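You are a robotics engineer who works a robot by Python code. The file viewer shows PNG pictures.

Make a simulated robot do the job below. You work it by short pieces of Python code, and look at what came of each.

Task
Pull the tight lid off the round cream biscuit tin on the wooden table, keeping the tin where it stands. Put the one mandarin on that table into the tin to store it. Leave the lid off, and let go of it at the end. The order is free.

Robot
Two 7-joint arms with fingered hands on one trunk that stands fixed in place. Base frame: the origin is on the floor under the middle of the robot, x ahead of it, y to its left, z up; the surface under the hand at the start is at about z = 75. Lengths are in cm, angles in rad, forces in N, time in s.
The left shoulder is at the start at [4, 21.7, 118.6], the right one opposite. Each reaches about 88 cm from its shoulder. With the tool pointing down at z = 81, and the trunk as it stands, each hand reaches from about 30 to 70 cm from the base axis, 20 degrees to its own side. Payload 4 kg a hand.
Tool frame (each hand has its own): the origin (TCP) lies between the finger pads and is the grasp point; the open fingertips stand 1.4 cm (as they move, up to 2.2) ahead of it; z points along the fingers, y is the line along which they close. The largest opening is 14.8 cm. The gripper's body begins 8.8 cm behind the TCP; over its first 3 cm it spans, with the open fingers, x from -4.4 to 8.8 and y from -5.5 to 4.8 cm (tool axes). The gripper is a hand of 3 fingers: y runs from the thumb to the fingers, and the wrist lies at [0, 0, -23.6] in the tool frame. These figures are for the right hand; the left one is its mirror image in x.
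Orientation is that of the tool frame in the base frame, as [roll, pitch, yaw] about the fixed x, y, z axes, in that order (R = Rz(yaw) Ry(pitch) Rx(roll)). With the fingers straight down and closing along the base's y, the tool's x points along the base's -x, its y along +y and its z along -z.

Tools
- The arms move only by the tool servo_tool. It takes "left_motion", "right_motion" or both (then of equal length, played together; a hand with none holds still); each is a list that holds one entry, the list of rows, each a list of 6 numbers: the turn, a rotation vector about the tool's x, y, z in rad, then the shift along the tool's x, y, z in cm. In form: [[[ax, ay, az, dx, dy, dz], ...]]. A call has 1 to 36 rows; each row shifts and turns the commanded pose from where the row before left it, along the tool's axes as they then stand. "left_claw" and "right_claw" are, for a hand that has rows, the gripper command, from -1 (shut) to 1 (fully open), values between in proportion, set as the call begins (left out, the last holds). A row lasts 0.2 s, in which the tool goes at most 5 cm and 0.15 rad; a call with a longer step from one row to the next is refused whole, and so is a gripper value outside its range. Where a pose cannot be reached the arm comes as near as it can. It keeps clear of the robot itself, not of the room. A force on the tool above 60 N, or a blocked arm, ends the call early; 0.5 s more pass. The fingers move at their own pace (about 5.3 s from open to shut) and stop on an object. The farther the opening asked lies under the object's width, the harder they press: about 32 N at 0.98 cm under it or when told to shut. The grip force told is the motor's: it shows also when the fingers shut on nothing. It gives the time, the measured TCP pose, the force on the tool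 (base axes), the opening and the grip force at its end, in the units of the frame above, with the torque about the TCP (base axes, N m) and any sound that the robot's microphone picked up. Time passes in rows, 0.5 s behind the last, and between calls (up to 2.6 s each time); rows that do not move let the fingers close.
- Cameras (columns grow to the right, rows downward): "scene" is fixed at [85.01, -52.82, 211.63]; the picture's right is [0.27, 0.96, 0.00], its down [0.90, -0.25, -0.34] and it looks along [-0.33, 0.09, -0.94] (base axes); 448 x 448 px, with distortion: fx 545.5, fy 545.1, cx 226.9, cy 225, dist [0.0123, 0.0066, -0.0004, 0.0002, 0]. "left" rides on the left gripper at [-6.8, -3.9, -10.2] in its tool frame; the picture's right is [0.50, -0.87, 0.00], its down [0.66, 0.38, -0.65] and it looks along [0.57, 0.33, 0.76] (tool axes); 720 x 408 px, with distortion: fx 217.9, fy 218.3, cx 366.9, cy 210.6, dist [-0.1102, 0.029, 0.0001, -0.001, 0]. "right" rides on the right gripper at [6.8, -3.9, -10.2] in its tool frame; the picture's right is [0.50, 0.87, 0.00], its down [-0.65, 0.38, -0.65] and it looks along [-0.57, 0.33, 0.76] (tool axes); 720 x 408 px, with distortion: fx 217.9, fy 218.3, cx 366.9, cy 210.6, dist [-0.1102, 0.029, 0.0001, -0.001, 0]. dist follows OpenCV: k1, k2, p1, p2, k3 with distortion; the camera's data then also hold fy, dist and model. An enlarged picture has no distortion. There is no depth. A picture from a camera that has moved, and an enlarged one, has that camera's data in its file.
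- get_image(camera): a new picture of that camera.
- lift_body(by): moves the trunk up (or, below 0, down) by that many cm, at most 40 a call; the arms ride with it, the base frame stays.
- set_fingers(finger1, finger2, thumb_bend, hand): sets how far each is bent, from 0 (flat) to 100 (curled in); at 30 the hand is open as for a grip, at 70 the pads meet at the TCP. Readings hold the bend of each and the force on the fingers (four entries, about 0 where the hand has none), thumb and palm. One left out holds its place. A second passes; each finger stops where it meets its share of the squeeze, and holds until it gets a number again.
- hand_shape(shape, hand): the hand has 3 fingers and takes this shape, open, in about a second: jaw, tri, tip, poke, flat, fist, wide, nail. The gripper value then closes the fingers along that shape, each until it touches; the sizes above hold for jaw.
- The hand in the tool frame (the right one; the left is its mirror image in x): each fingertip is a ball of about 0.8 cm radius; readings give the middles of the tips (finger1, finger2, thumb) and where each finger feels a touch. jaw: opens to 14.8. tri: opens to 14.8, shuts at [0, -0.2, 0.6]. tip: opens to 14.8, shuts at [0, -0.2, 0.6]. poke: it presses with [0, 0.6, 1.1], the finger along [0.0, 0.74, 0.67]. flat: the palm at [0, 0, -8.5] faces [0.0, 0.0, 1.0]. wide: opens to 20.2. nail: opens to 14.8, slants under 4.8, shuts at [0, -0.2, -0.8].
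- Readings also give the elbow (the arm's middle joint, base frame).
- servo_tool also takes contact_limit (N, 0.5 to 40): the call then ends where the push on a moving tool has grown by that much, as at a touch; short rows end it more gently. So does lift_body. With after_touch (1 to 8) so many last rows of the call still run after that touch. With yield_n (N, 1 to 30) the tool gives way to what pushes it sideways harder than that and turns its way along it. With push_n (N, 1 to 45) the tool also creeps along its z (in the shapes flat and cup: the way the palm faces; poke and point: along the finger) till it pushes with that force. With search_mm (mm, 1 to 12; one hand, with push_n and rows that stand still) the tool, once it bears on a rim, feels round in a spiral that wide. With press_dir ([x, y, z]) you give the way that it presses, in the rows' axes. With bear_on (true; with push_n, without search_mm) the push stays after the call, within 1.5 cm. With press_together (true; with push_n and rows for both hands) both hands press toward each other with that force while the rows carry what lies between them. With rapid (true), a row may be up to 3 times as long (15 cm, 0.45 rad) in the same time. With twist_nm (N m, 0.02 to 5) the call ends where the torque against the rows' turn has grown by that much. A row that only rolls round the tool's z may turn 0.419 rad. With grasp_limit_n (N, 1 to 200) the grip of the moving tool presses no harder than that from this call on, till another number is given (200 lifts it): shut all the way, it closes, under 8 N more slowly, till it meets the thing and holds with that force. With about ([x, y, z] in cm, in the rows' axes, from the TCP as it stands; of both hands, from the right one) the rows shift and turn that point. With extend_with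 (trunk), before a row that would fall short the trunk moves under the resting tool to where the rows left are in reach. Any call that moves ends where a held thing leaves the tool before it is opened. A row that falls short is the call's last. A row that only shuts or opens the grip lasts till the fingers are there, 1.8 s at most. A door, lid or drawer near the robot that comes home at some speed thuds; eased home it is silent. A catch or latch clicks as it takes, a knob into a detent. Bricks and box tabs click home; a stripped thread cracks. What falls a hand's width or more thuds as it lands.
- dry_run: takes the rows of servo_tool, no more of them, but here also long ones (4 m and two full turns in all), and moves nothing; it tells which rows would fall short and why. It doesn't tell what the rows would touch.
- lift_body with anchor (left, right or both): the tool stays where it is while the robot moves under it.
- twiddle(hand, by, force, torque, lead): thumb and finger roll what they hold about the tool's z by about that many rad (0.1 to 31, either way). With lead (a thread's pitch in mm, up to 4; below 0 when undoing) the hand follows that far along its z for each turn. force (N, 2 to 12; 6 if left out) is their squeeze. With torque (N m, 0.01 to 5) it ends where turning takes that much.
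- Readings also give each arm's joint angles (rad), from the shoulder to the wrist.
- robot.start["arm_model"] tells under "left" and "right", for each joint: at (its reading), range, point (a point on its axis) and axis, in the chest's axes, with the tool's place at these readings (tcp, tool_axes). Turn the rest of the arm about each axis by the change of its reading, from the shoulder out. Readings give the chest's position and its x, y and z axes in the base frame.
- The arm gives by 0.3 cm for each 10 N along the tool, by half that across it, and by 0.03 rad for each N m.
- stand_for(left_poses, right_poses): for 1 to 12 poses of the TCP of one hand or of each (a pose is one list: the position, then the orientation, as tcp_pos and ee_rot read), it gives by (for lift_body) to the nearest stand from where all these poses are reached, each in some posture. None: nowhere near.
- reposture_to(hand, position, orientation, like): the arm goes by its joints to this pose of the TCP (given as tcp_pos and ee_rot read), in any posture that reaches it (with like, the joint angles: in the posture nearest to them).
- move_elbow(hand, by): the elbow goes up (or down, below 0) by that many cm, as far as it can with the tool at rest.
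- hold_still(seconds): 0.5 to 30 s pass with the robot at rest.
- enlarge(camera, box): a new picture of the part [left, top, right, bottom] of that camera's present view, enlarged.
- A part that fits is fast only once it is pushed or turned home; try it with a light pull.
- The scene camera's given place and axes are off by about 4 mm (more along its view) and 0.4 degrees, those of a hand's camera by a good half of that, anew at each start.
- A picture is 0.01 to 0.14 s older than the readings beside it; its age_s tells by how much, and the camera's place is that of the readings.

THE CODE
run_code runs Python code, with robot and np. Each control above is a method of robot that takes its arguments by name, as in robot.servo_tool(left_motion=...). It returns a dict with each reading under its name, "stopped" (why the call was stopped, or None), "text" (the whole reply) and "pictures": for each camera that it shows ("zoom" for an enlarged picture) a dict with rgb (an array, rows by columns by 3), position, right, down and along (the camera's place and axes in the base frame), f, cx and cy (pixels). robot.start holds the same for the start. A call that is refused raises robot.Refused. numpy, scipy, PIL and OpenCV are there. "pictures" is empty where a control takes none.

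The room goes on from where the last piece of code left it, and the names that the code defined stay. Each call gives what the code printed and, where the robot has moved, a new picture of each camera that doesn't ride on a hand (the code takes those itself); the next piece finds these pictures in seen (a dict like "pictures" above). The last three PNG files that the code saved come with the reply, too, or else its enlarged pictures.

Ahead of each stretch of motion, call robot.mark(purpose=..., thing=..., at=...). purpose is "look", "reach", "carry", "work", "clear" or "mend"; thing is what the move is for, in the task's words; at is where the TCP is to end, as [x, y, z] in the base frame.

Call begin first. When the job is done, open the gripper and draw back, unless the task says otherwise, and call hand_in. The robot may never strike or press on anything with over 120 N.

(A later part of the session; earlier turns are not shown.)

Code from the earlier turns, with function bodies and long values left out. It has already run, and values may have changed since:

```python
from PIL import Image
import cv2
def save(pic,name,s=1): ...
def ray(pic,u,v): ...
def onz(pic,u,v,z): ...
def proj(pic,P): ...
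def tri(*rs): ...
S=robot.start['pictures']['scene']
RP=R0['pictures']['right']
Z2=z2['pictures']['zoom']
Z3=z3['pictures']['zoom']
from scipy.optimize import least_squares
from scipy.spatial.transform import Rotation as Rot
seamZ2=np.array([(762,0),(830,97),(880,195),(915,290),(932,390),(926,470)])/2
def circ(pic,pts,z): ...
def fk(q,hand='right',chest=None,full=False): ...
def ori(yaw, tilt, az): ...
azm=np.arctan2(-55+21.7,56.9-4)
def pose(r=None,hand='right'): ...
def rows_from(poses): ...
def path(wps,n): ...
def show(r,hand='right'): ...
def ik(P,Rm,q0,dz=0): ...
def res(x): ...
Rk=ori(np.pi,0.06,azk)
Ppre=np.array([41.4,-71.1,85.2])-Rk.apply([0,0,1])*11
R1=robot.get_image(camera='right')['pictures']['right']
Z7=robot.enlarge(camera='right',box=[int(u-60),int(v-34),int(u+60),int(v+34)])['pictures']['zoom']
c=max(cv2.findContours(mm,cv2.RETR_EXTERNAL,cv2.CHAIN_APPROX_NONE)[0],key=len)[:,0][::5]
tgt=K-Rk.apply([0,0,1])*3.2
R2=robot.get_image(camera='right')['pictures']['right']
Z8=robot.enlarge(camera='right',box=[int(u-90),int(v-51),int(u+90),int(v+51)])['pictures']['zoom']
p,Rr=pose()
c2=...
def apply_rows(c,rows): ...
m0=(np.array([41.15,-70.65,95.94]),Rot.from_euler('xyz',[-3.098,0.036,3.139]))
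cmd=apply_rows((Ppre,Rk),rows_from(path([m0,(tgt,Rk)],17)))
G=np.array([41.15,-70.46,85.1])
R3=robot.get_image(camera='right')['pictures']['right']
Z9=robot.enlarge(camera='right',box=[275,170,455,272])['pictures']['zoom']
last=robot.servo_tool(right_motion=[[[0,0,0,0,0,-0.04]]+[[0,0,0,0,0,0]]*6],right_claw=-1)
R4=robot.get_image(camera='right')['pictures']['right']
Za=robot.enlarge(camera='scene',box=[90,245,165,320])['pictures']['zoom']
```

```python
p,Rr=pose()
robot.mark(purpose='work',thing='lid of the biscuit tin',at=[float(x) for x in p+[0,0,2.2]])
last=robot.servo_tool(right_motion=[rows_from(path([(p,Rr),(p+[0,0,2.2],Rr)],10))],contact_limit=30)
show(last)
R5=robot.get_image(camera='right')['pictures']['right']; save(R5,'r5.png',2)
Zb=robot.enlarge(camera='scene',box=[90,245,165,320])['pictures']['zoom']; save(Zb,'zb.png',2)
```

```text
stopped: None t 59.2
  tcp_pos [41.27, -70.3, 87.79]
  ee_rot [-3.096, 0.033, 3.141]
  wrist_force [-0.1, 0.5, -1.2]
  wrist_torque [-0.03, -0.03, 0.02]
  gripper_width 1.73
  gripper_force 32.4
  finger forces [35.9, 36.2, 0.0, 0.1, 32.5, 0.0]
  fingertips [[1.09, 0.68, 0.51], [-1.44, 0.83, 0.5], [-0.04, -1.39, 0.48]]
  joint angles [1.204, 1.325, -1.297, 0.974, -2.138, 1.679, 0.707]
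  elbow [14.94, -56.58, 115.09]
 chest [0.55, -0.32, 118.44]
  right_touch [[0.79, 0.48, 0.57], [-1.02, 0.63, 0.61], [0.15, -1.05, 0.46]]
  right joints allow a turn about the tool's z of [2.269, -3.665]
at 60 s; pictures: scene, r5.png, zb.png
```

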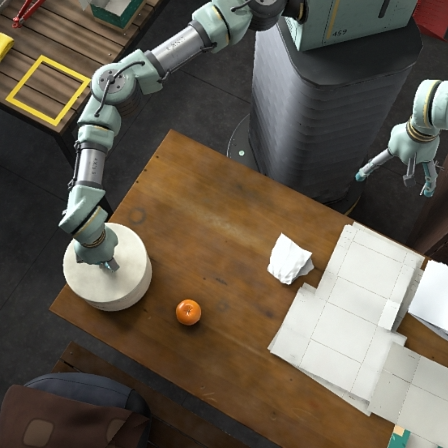

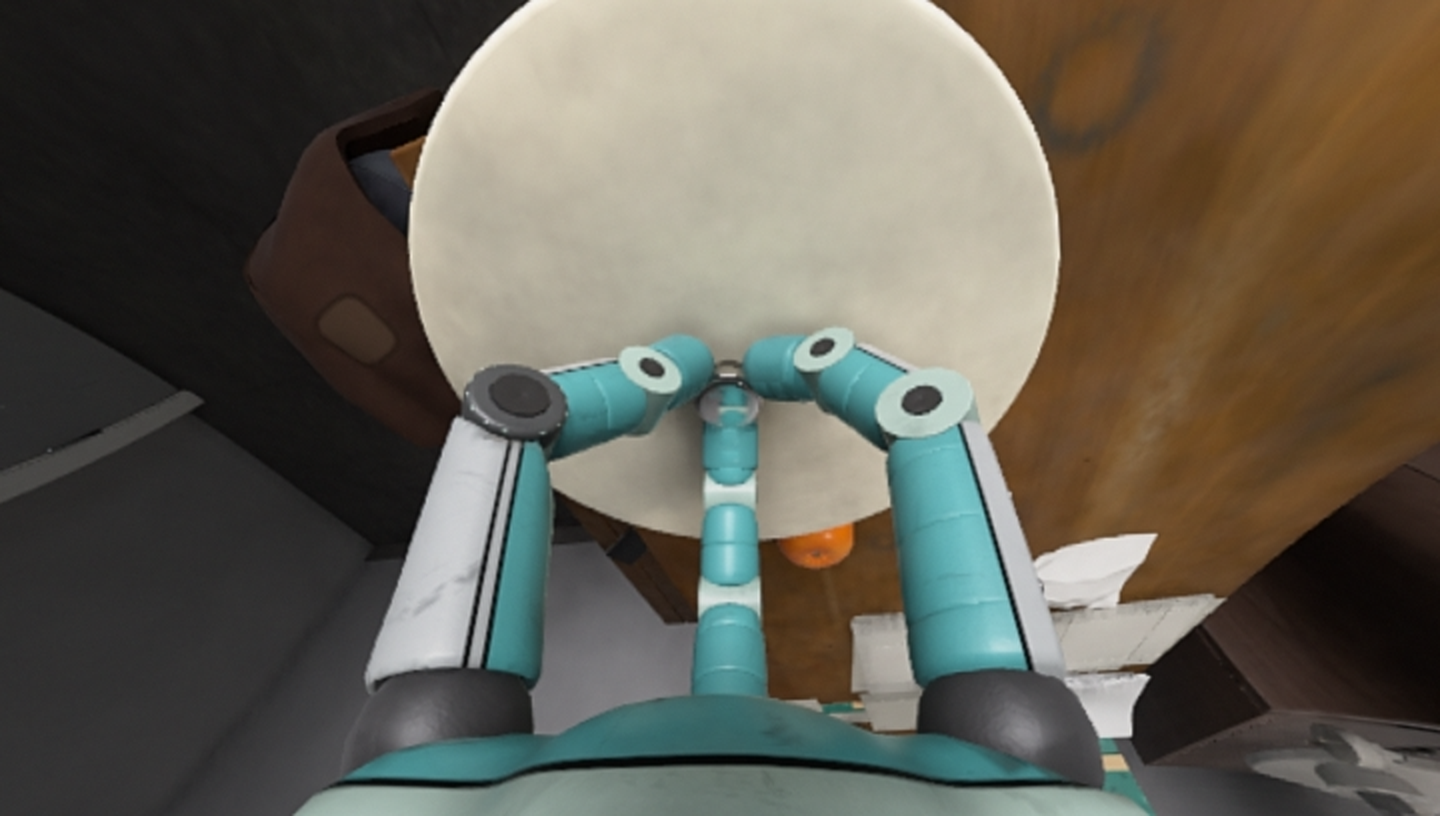

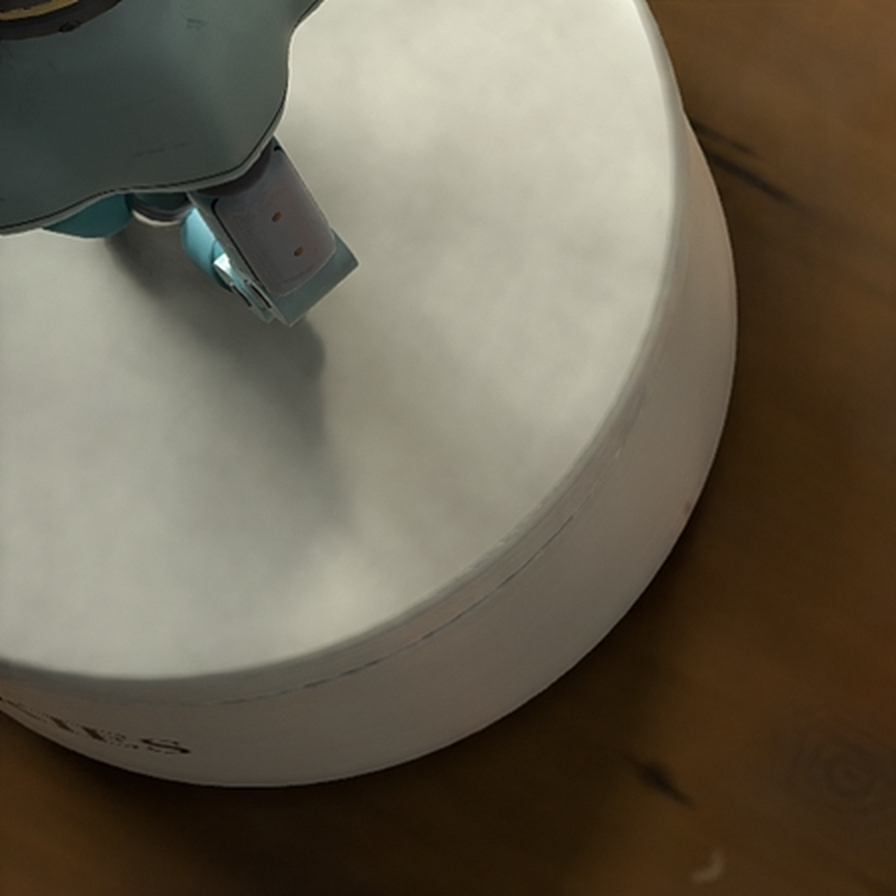

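```python
for z in [81,81.5,82,82.5]: print(z,circ(Z2,seamZ2,z))
def fit3(pic,pts,rad,c0):
    def res(x):
        n=np.array([x[3],x[4],1.]); n/=np.linalg.norm(n); out=[]
        for u,v in pts:
            o,d=ray(pic,u,v); P=o+d*((x[:3]-o)@n)/(d@n); out.append(np.linalg.norm(P-x[:3])-rad)
        return out
    f=least_squares(res,[*c0,0,0],loss='soft_l1',f_scale=0.05); return f.x.round(3),np.std(f.fun).round(3)
def edge(pic):
    g=cv2.GaussianBlur(pic['rgb'][...,2].astype(np.float32),(0,0),0.7); pts=[]
    from scipy.ndimage import map_coordinates
    for a in list(range(-45,20,3))+list(range(62,76,2))+list(range(100,122,2))+list(range(162,228,3)):
        d=np.array([np.cos(np.radians(a)),np.sin(np.radians(a))]); rr=np.arange(135,175,0.1)
        P=np.array([368,120])+rr[:,None]*d
        val=map_coordinates(g,[P[:,1],P[:,0]],order=3,mode='nearest'); i=np.argmin(np.gradient(val))
        if P[i,1]>3: pts.append(P[i])
    return pts
print(fit3(R3,edge(R3),9.92,[41.2,-70.6,83.8])); f5=fit3(R5,edge(R5),9.92,[41.2,-70.6,86]); print(f5)
Lp=np.array([32.5,-45.5])
im=cv2.resize(S['rgb'],None,fx=2,fy=2).copy()
cc=np.array([[Lp[0]+10*np.cos(a),Lp[1]+10*np.sin(a),75] for a in np.linspace(0,6.283,50)])
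cv2.polylines(im,[(proj(S,cc)*2).astype(np.int32)],True,(0,255,0),1); Image.fromarray(im).save('plan.png')
```

```text
81 (array([ 41.72, -71.95,  10.51]), np.float64(0.015))
81.5 (array([ 41.53, -71.64,  10.38]), np.float64(0.014))
82 (array([ 41.34, -71.33,  10.26]), np.float64(0.014))
82.5 (array([ 41.15, -71.02,  10.14]), np.float64(0.014))
(array([ 4.1159e+01, -7.0618e+01,  8.3724e+01, -3.0000e-03,  5.0000e-03]), np.float64(0.009))
(array([ 4.1221e+01, -7.0715e+01,  8.6303e+01,  2.0000e-03,  3.5000e-02]), np.float64(0.011))
at 60 s; pictures: plan.png
```

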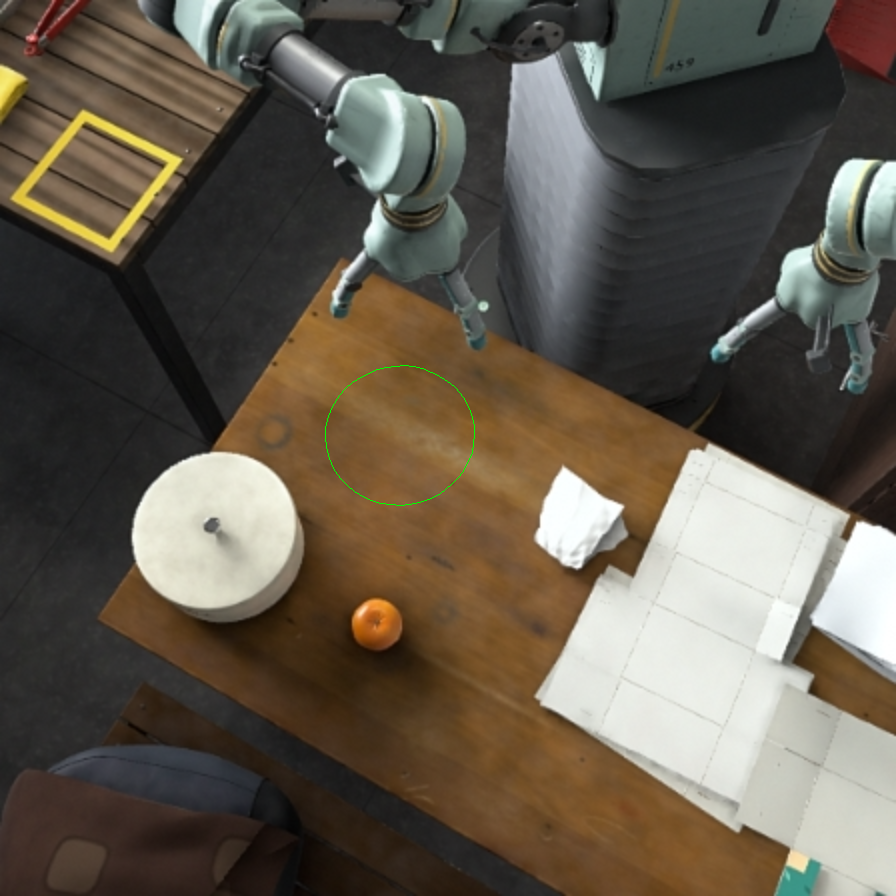

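```python
p,Rr=pose()
Rl=Rot.from_rotvec([0.03,-0.004,0])*Rr
rows=rows_from(path([(p,Rr),(p+[0,0.3,2.6],Rr),([38,-61,91.5],Rl),([33.2,-47.3,89.5],Rl),([32.5,-45.5,80.3],Rl)],24))
d=robot.dry_run(right_motion=[rows]); print(d['text'])
if 'every row' in d['text']:
    robot.mark(purpose='carry',thing='lid of the biscuit tin',at=[32.5,-45.5,78.2])
    last=robot.servo_tool(right_motion=[rows]); show(last)
    if not last['stopped']:
        p,Rr=pose()
        last=robot.servo_tool(right_motion=[rows_from([(p+[0,0,-0.3*i],Rr) for i in range(12)])],contact_limit=3); show(last)
    R6=robot.get_image(camera='right')['pictures']['right']; save(R6,'r6.png',2)
    Zc=robot.enlarge(camera='scene',box=[55,150,255,350])['pictures']['zoom']; save(Zc,'zc.png',2)
    print(fit3(R6,edge(R6),9.92,[32.5,-45.5,77]))
```

```text
every row is in reach
right fingertips at the last pose, as now bent (base frame): [[31.2, -44.9, 79.7], [33.7, -44.8, 79.7], [32.3, -47.1, 79.7]]
stopped: None t 68.3
  tcp_pos [32.3, -45.57, 80.1]
  ee_rot [-3.127, 0.043, 3.138]
  wrist_force [1.2, 0.2, -1.0]
  wrist_torque [0.0, -0.01, 0.03]
  gripper_width 1.74
  gripper_force 31.9
  finger forces [36.3, 38.7, 0.0, 0.1, 33.5, 0.0]
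  fingertips [[1.09, 0.68, 0.51], [-1.44, 0.83, 0.5], [-0.04, -1.39, 0.48]]
  joint angles [0.923, 1.494, -1.408, 2.082, -2.295, 1.363, 1.85]
  elbow [9.16, -57.74, 115.5]
 chest [0.49, -0.25, 118.44]
  right_touch [[0.88, 0.54, 0.49], [-1.16, 0.67, 0.54], [0.07, -1.09, 0.43]]
  right joints allow a turn about the tool's z of [1.047, -4.887]
stopped: stopped in row 9 (right hand): the force on the tool changed by as much as was asked; the commanded pose now lies on the row's line, as far along as the tool got t 70.7
  tcp_pos [32.3, -45.68, 78.24]
  ee_rot [-3.129, 0.039, 3.139]
  wrist_force [0.8, -0.3, -0.3]
  wrist_torque [0.04, 0.05, 0.01]
  gripper_width 1.74
  gripper_force 31.8
  finger forces [35.7, 39.4, 0.1, 0.0, 35.5, 0.0]
  fingertips [[1.09, 0.68, 0.51], [-1.44, 0.83, 0.5], [-0.04, -1.39, 0.48]]
  joint angles [0.885, 1.468, -1.421, 2.046, -2.306, 1.309, 1.871]
  elbow [9.52, -57.61, 114.71]
 chest [0.49, -0.27, 118.44]
  right_touch [[0.8, 0.55, 0.49], [-1.01, 0.74, 0.61], [0.08, -1.2, 0.35]]
  right joints allow a turn about the tool's z of [1.047, -4.887]
  stopped in row 9 (right hand) the force on the tool changed by as much as was asked; the commanded pose now lies on the row's line, as far along as the tool got
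(array([ 3.2498e+01, -4.5807e+01,  7.6709e+01, -4.0000e-03,  6.0000e-03]), np.float64(0.012))
at 71 s; pictures: scene, r6.png, zc.png
```

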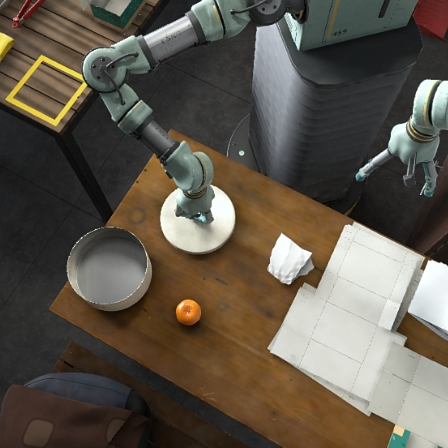

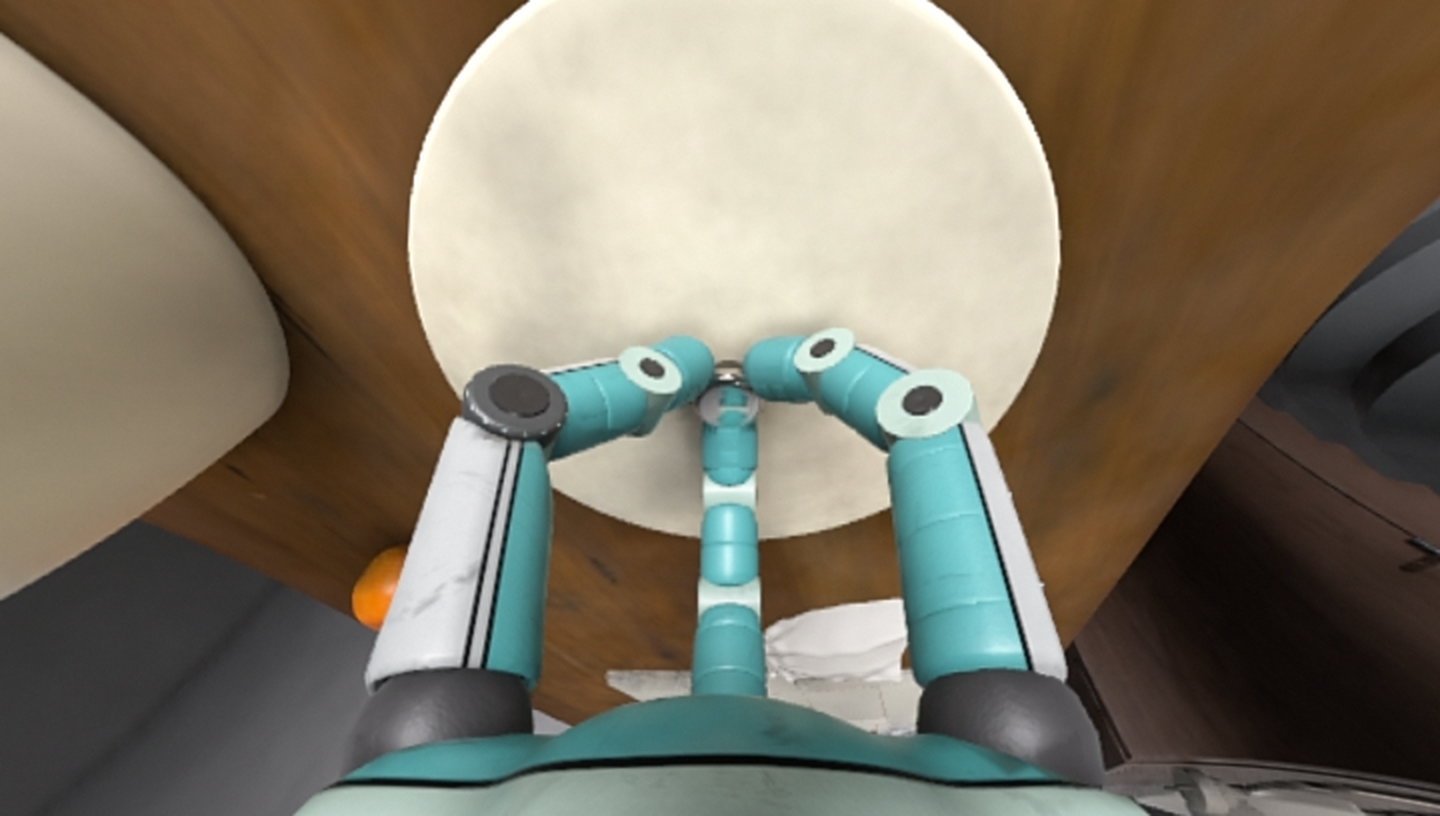

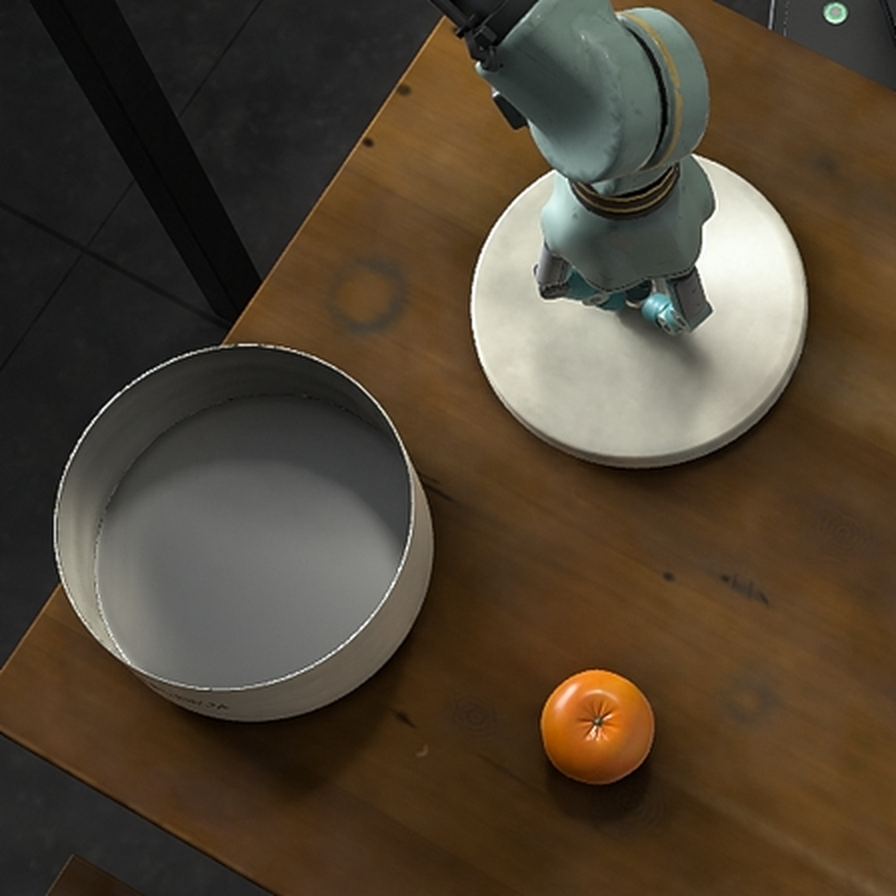

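```python
p,Rr=pose()
Rm=ori(np.pi,0.11,azm); M=np.array([56.7,-54.6,77.7])
pre=M-Rm.apply([0,0,1])*8
rel=rows_from([(p+[0,0,z],Rr) for z in [0,0,0,0.1,0.25,0.45,0.9,1.8,3.2]])
p1=p+[0,0,3.2]
rows=rows_from(path([(p1,Rr),(p1+[3,-1.2,2.5],Rr),(pre+[-5,2,1],Rm),(pre,Rm)],15))
d=robot.dry_run(right_motion=[rel+rows+rows_from([(pre,Rm),(M,Rm)])]); print(d['text'])
if 'every row' in d['text']:
    robot.mark(purpose='clear',thing='lid of the biscuit tin',at=[float(x) for x in p1])
    last=robot.servo_tool(right_motion=[rel],right_claw=0.25); show(last)
    robot.mark(purpose='reach',thing='mandarin',at=[float(x) for x in M])
    last=robot.servo_tool(right_motion=[rows]); show(last)
    R7=robot.get_image(camera='right')['pictures']['right']; save(R7,'r7.png',2)
    u,v=proj(R7,M)[0]
    Zd=robot.enlarge(camera='right',box=[int(u-120),int(v-68),int(u+120),int(v+68)])['pictures']['zoom']; save(Zd,'zd.png',2)
```

```text
every row is in reach
right fingertips at the last pose, as now bent (base frame): [[55.7, -53.9, 77.2], [58.2, -53.8, 77.3], [56.8, -56.0, 77.3]]
stopped: None t 78.2
  tcp_pos [32.34, -45.58, 81.49]
  ee_rot [-3.124, 0.043, 3.139]
  wrist_force [0.7, -0.2, -0.8]
  wrist_torque [-0.04, 0.0, 0.0]
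  gripper_width 9.23
  gripper_force 0.0
  finger forces [0.1, 0.0, 0.0, 0.0, 0.0, 0.1]
  fingertips [[4.69, 2.76, 0.6], [-4.76, 2.67, 0.59], [0.02, -5.41, 0.63]]
  joint angles [0.929, 1.506, -1.377, 2.094, -2.283, 1.398, 1.826]
  elbow [8.83, -57.94, 115.75]
 chest [0.34, -0.22, 118.45]
  right joints allow a turn about the tool's z of [1.222, -4.712]
stopped: None t 81.8
  tcp_pos [56.04, -54.19, 85.61]
  ee_rot [-3.079, 0.095, -3.135]
  wrist_force [-0.1, 0.3, 0.7]
  wrist_torque [0.0, 0.01, -0.02]
  gripper_width 9.23
  gripper_force 0.0
  finger forces [0.1, 0.0, 0.0, 0.0, 0.0, 0.1]
  fingertips [[4.69, 2.76, 0.6], [-4.76, 2.67, 0.59], [0.02, -5.41, 0.63]]
  joint angles [1.248, 0.99, -1.288, 1.052, -2.304, 1.674, 1.114]
  elbow [25.38, -50.71, 112.04]
 chest [0.58, -0.31, 118.45]
  right joints allow a turn about the tool's z of [2.094, -4.189]
at 82 s; pictures: scene, r7.png, zd.png
```

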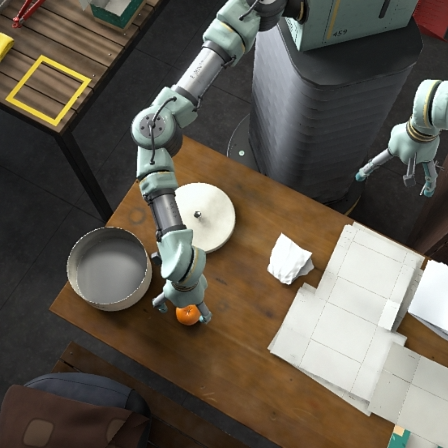

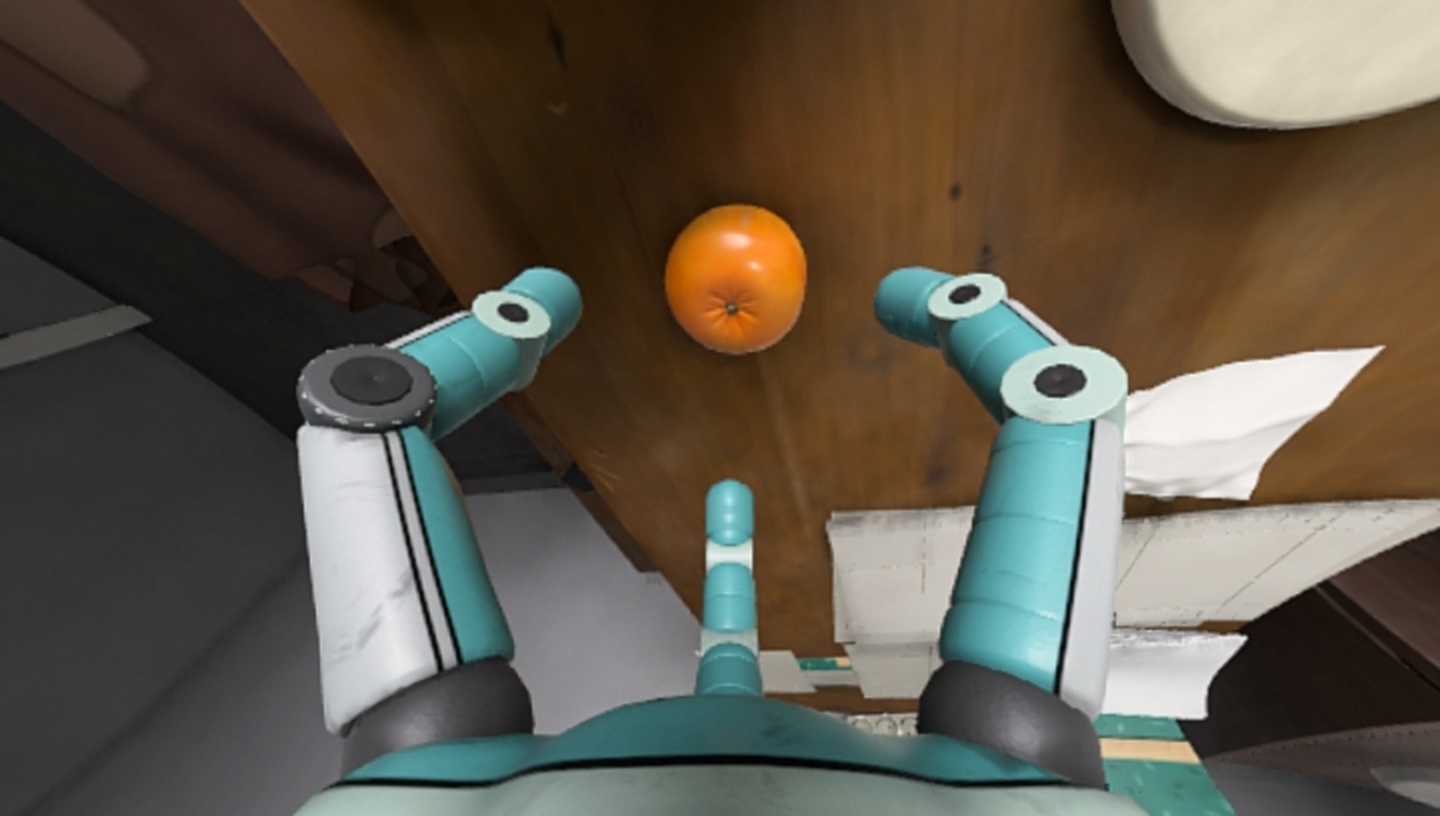

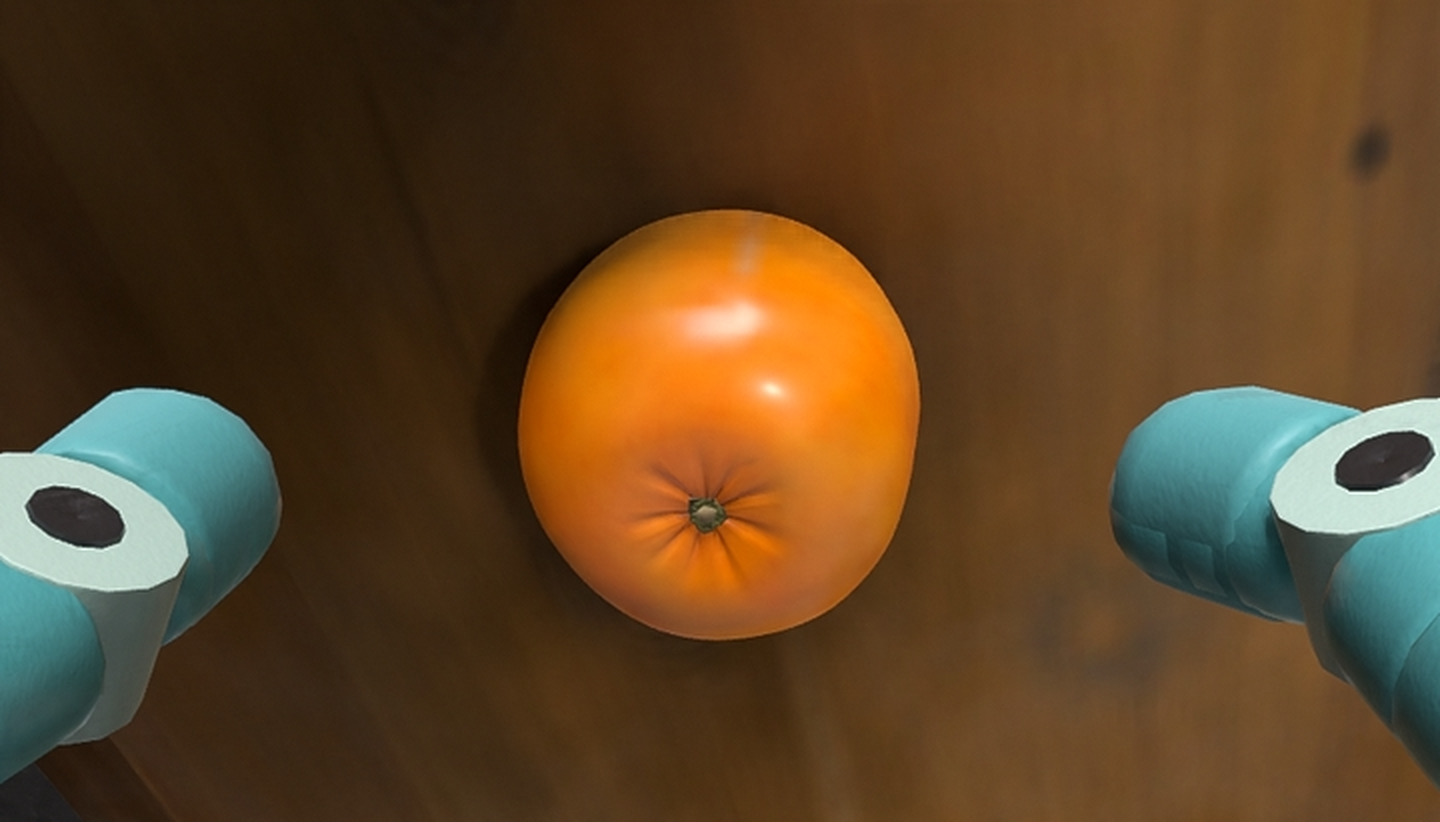

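```python
print('c',tri(ray(Zd,720/2,426/2),ray(RP,265,153.5),ray(R1,405,228),ray(R2,405,262)))
print('c2',tri(ray(Zd,720/2,426/2),ray(Z3,200,222.5)))
print('stem',tri(ray(Zd,707/2,514/2),ray(Z3,200.5,215.5)),tri(ray(Zd,707/2,514/2),ray(R3,408,290.5)))
print('dot',tri(ray(Zd,1371/2,152/2),ray(Z3,294.5,22)),tri(ray(Zd,1371/2,152/2),ray(Z2,624,372.5),ray(R1,455.7,207)))
for z in [77,77.5,78]: print(onz(Zd,360,213,z),np.linalg.norm(onz(Zd,259,213,z)-onz(Zd,460,213,z)))
```

```text
c (array([ 56.49798011, -54.84730628,  77.56335851]), [np.float64(0.12688041248829637), np.float64(0.08853813245053686), np.float64(0.03990432950801074), np.float64(0.08880541092711543)])
c2 (array([ 56.92620645, -54.71720549,  76.74900376]), [np.float64(0.12744330281610056), np.float64(0.1274433028161038)])
stem (array([ 57.13960261, -54.57272299,  79.12562762]), [np.float64(0.14622343319173575), np.float64(0.14622343319172382)]) (array([ 57.0254879 , -54.38801494,  79.14305011]), [np.float64(0.07963091107331127), np.float64(0.07963091107330955)])
dot (array([ 49.12402541, -48.66257131,  75.18992657]), [np.float64(0.22915276144101734), np.float64(0.229152761441029)]) (array([ 48.84104298, -48.68208127,  75.31440197]), [np.float64(0.14366762332047456), np.float64(0.09832037595108178), np.float64(0.06729319667623232)])
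[ 56.781534   -54.63211661  77.        ] 6.472955364936317
[ 56.55182863 -54.70987917  77.5       ] 6.297441390832841
[ 56.32212326 -54.78764174  78.        ] 6.121927416729357
at 82 s; pictures: none, as the robot has not moved
```

```python
M=np.array([56.45,-54.58,77.8])
last=robot.servo_tool(right_motion=[rows_from(path([pose(),(M,Rm)],10))]); show(last)
if not last['stopped']:
    last=robot.servo_tool(right_motion=[[[0]*6]*5],right_claw=-1,grasp_limit_n=8); show(last)
R8=robot.get_image(camera='right')['pictures']['right']; save(R8,'r8.png',2)
Ze=robot.enlarge(camera='scene',box=[60,200,220,360])['pictures']['zoom']; save(Ze,'ze.png',2)
```

```text
stopped: None t 88.4
  tcp_pos [56.37, -54.28, 77.71]
  ee_rot [-3.079, 0.092, -3.136]
  wrist_force [0.3, 0.8, -0.3]
  wrist_torque [0.03, -0.01, -0.02]
  gripper_width 9.23
  gripper_force 0.0
  finger forces [0.0, 0.0, 0.0, 0.0, 0.1, 0.0]
  fingertips [[4.69, 2.76, 0.6], [-4.76, 2.67, 0.59], [0.02, -5.41, 0.63]]
  joint angles [1.11, 0.894, -1.246, 0.866, -2.255, 1.491, 1.1]
  elbow [27.03, -48.43, 108.34]
 chest [0.57, -0.31, 118.45]
  right joints allow a turn about the tool's z of [2.094, -4.189]
stopped: None t 91.3
  tcp_pos [56.34, -54.32, 77.7]
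  ee_rot [-3.079, 0.092, -3.136]
  wrist_force [0.2, -0.5, 0.0]
  wrist_torque [-0.01, 0.02, -0.01]
  gripper_width 5.53
  gripper_force 7.5
  finger forces [6.4, 5.6, 0.0, 0.0, 6.6, 0.0]
  fingertips [[3.01, 1.69, 0.56], [-3.17, 1.92, 0.54], [-0.02, -3.41, 0.58]]
  joint angles [1.11, 0.894, -1.246, 0.866, -2.255, 1.491, 1.1]
  elbow [27.03, -48.43, 108.34]
 chest [0.57, -0.31, 118.45]
  left_mean force [-0.08, 0.01, -0.05]
  right_mean force [-0.02, 0.11, 0.13]
  right_touch [[2.47, 1.53, 0.65], [-2.65, 1.69, 0.49], [-0.04, -2.87, 0.58]]
  right joints allow a turn about the tool's z of [2.094, -4.189]
at 92 s; pictures: scene, r8.png, ze.png
```

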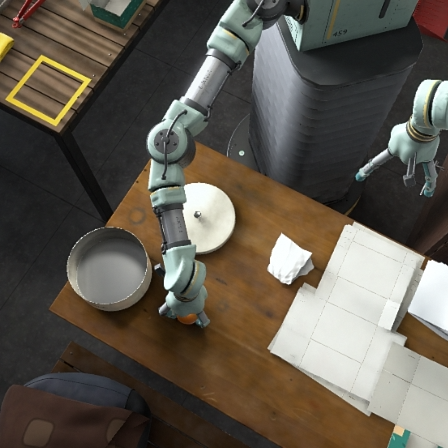

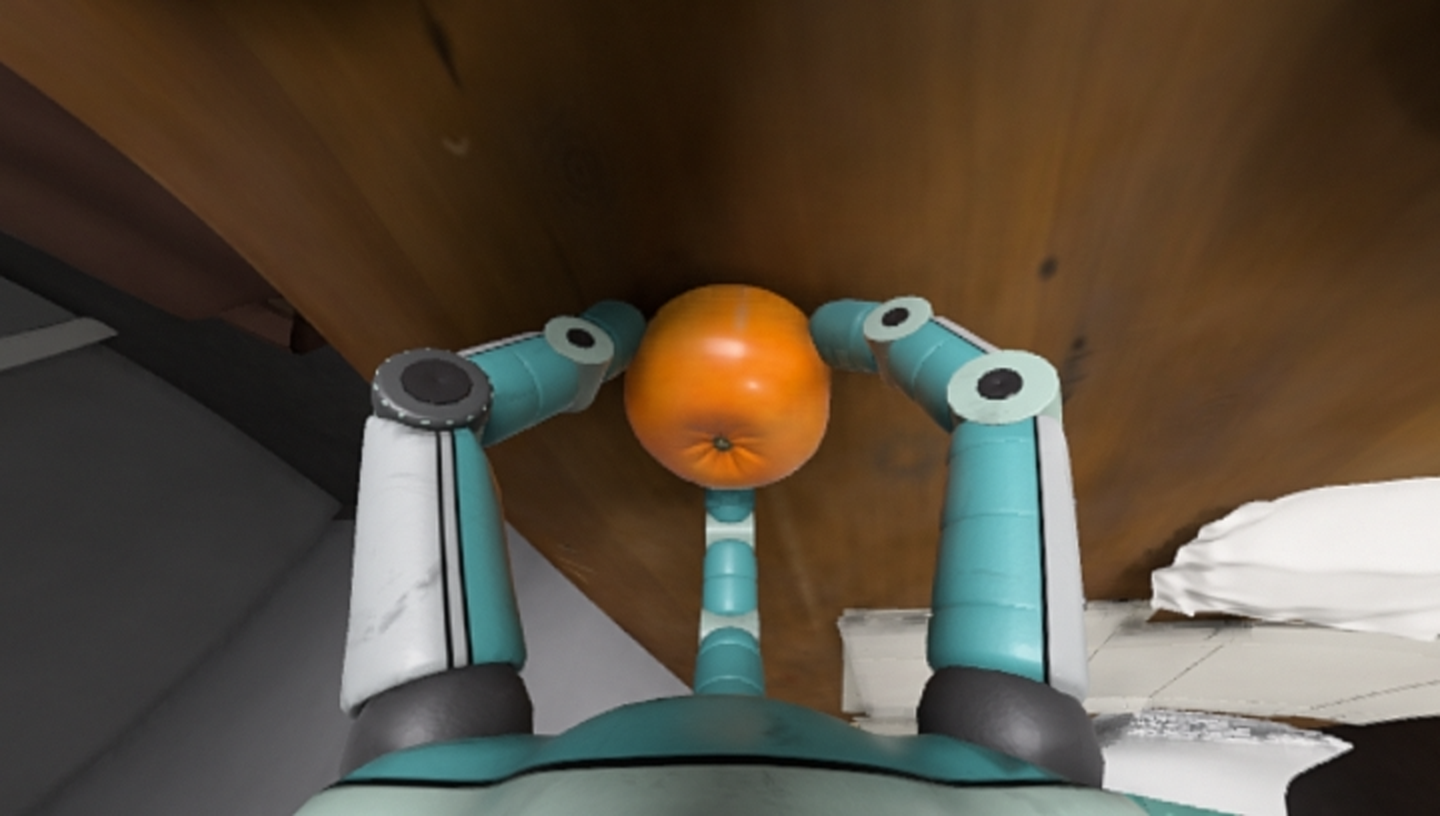

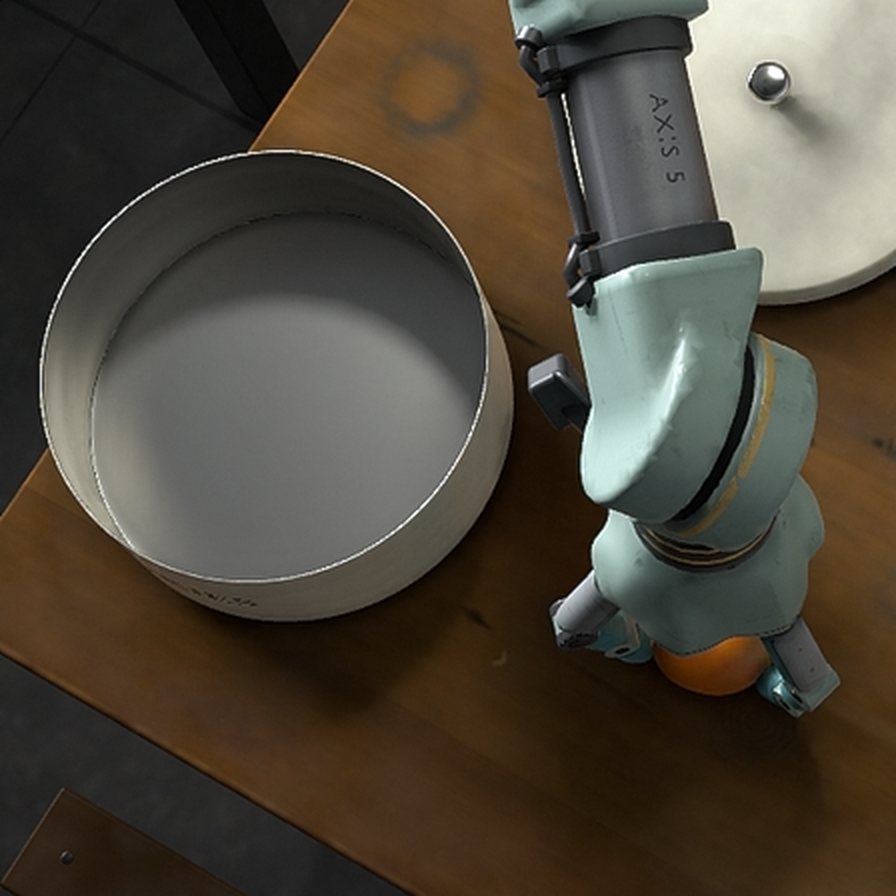

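```python
p,Rr=pose()
T=np.array([41.5,-70.75,77.9])
wps=[(p,Rr),(p+[0,0,6],Rr),(p+[-2.5,-2.5,11.5],Rr),(T+[2.5,2.7,12],Rr),(T+[0,0,9.5],Rr)]
rows=rows_from(path(wps,22))
d=robot.dry_run(right_motion=[rows+rows_from([wps[-1],(T,Rr)])]); print(d['text'])
if 'every row' in d['text']:
    robot.mark(purpose='carry',thing='mandarin',at=[float(x) for x in T])
    last=robot.servo_tool(right_motion=[rows]); show(last)
    R9=robot.get_image(camera='right')['pictures']['right']
    im=cv2.resize(R9['rgb'],None,fx=2,fy=2).copy()
    cc=np.array([[41.2+9.8*np.cos(a),-70.62+9.8*np.sin(a),83.6] for a in np.linspace(0,6.283,40)])
    for q in proj(R9,cc)*2: cv2.circle(im,(int(q[0]),int(q[1])),2,(255,0,0),-1)
    Image.fromarray(im).save('r9.png')
```

```text
every row is in reach
right fingertips at the last pose, as now bent (base frame): [[38.6, -69.3, 77.0], [44.7, -69.1, 77.7], [41.5, -74.4, 77.7]]
stopped: stopped in row 15 (right hand): the held thing left the tool; the commanded pose is now the measured one t 98.5
  tcp_pos [47.5, -64.25, 89.89]
  ee_rot [-3.079, 0.092, -3.136]
  wrist_force [0.1, 0.4, 0.0]
  wrist_torque [-0.04, -0.02, 0.02]
  gripper_width 2.22
  gripper_force 0.1
  finger forces [0.0, 0.1, 0.0, 0.0, 0.0, 0.0]
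  fingertips [[1.44, 0.74, 0.63], [-1.81, 1.09, 0.58], [0.02, -1.95, 0.65]]
  joint angles [1.271, 1.253, -1.286, 1.117, -2.224, 1.707, 0.906]
  elbow [17.82, -55.4, 115.21]
 chest [0.54, -0.35, 118.45]
  right joints allow a turn about the tool's z of [2.443, -3.84]
  stopped in row 15 (right hand) the held thing left the tool; the commanded pose is now the measured one
at 99 s; pictures: scene, r9.png
```

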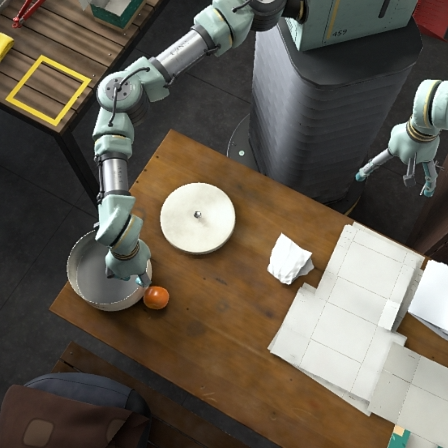

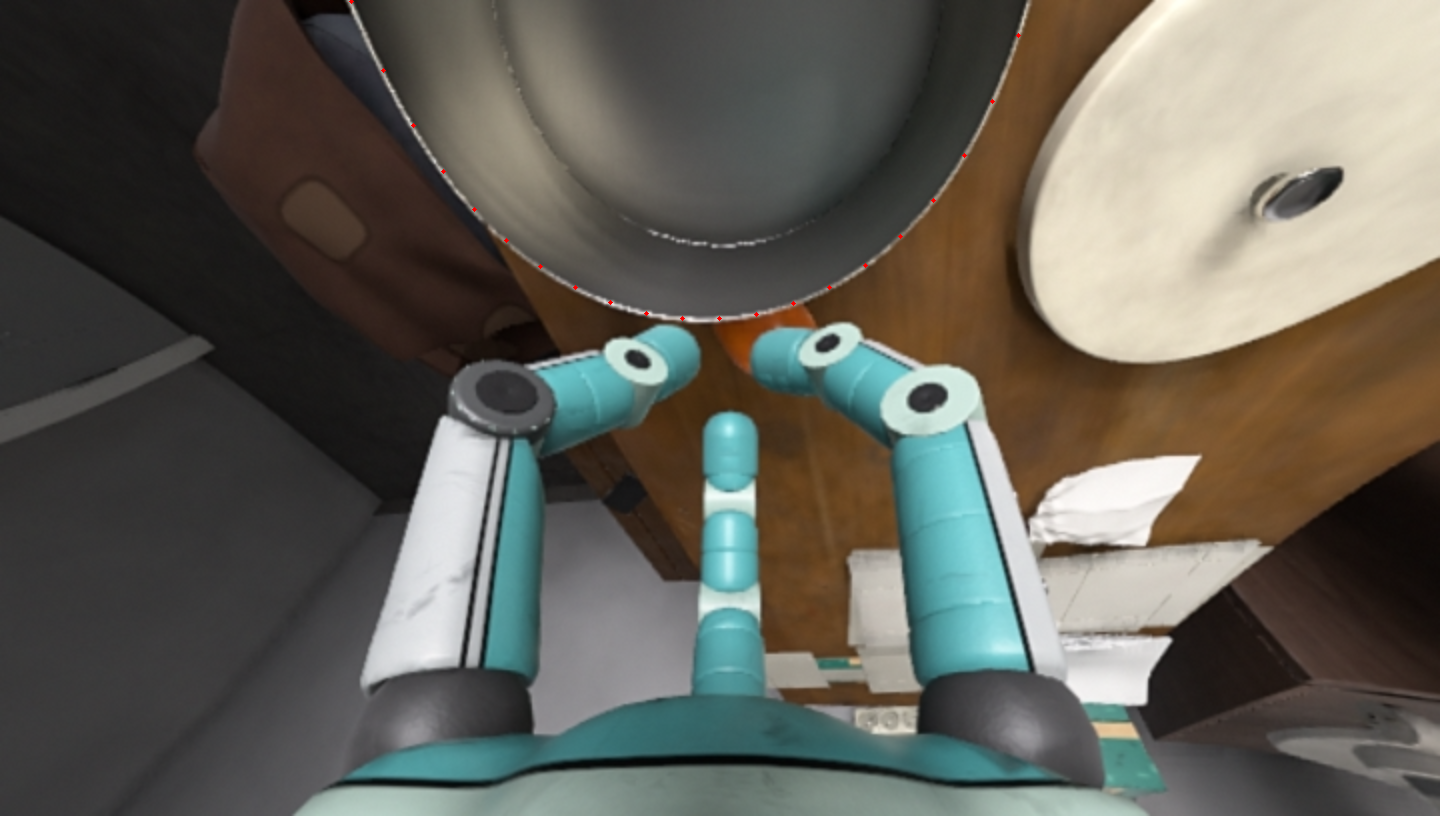

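```python
print(last['text'])
Zf=robot.enlarge(camera='scene',box=[115,258,190,333])['pictures']['zoom']; save(Zf,'zf.png',2)
Zg=robot.enlarge(camera='right',box=[300,120,480,222])['pictures']['zoom']; save(Zg,'zg.png',2)
Zh=robot.enlarge(camera='scene',box=[115,258,190,333])['pictures']['zoom']; save(Zh,'zh.png',2)
```

```text
time: 98.5
left_tcp_pos: [45.19, -3.72, 108.14]
left_ee_rot: [3.141, -0.004, -3.14]
left_wrist_force: [-0.3, 0.8, 0.5]
left_wrist_torque: [-0.01, 0.0, 0.01]
left_gripper_width: 14.8
left_gripper_force: 0.1
left_shape: jaw
left_bend: [30.0, 30.0, 30.0]
left_finger forces: [0.1, 0.1, 0.0, 0.0, 0.1, 0.0]
left_fingertips: [[-7.1, 4.08, 0.6], [7.11, 4.09, 0.58], [0.05, -8.25, 0.56]]
left_joint angles: [1.826, 0.138, -1.484, 1.595, -2.018, 2.075, -0.789]
left_elbow: [39.67, 23.66, 128.18]
right_tcp_pos: [47.5, -64.25, 89.89]
right_ee_rot: [-3.079, 0.092, -3.136]
right_wrist_force: [0.1, 0.4, 0.0]
right_wrist_torque: [-0.04, -0.02, 0.02]
right_gripper_width: 2.22
right_gripper_force: 0.1
right_shape: jaw
right_bend: [65.0, 63.0, 64.0]
right_finger forces: [0.0, 0.1, 0.0, 0.0, 0.0, 0.0]
right_fingertips: [[1.44, 0.74, 0.63], [-1.81, 1.09, 0.58], [0.02, -1.95, 0.65]]
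right_joint angles: [1.271, 1.253, -1.286, 1.117, -2.224, 1.707, 0.906]
right_elbow: [17.82, -55.4, 115.21]
right joints allow a turn about the tool's z of: [2.443, -3.84]
trunk travel left (down, up): [-35.6, 15.0]
chest position: [0.54, -0.35, 118.45]
chest axes: [[1.0, 0.0, -0.0045], [0.0, 1.0, 0.0024], [0.0045, -0.0024, 1.0]]
stopped in row 15 (right hand): the held thing left the tool; the commanded pose is now the measured one
at 102 s; pictures: zf.png, zg.png, zh.png
```

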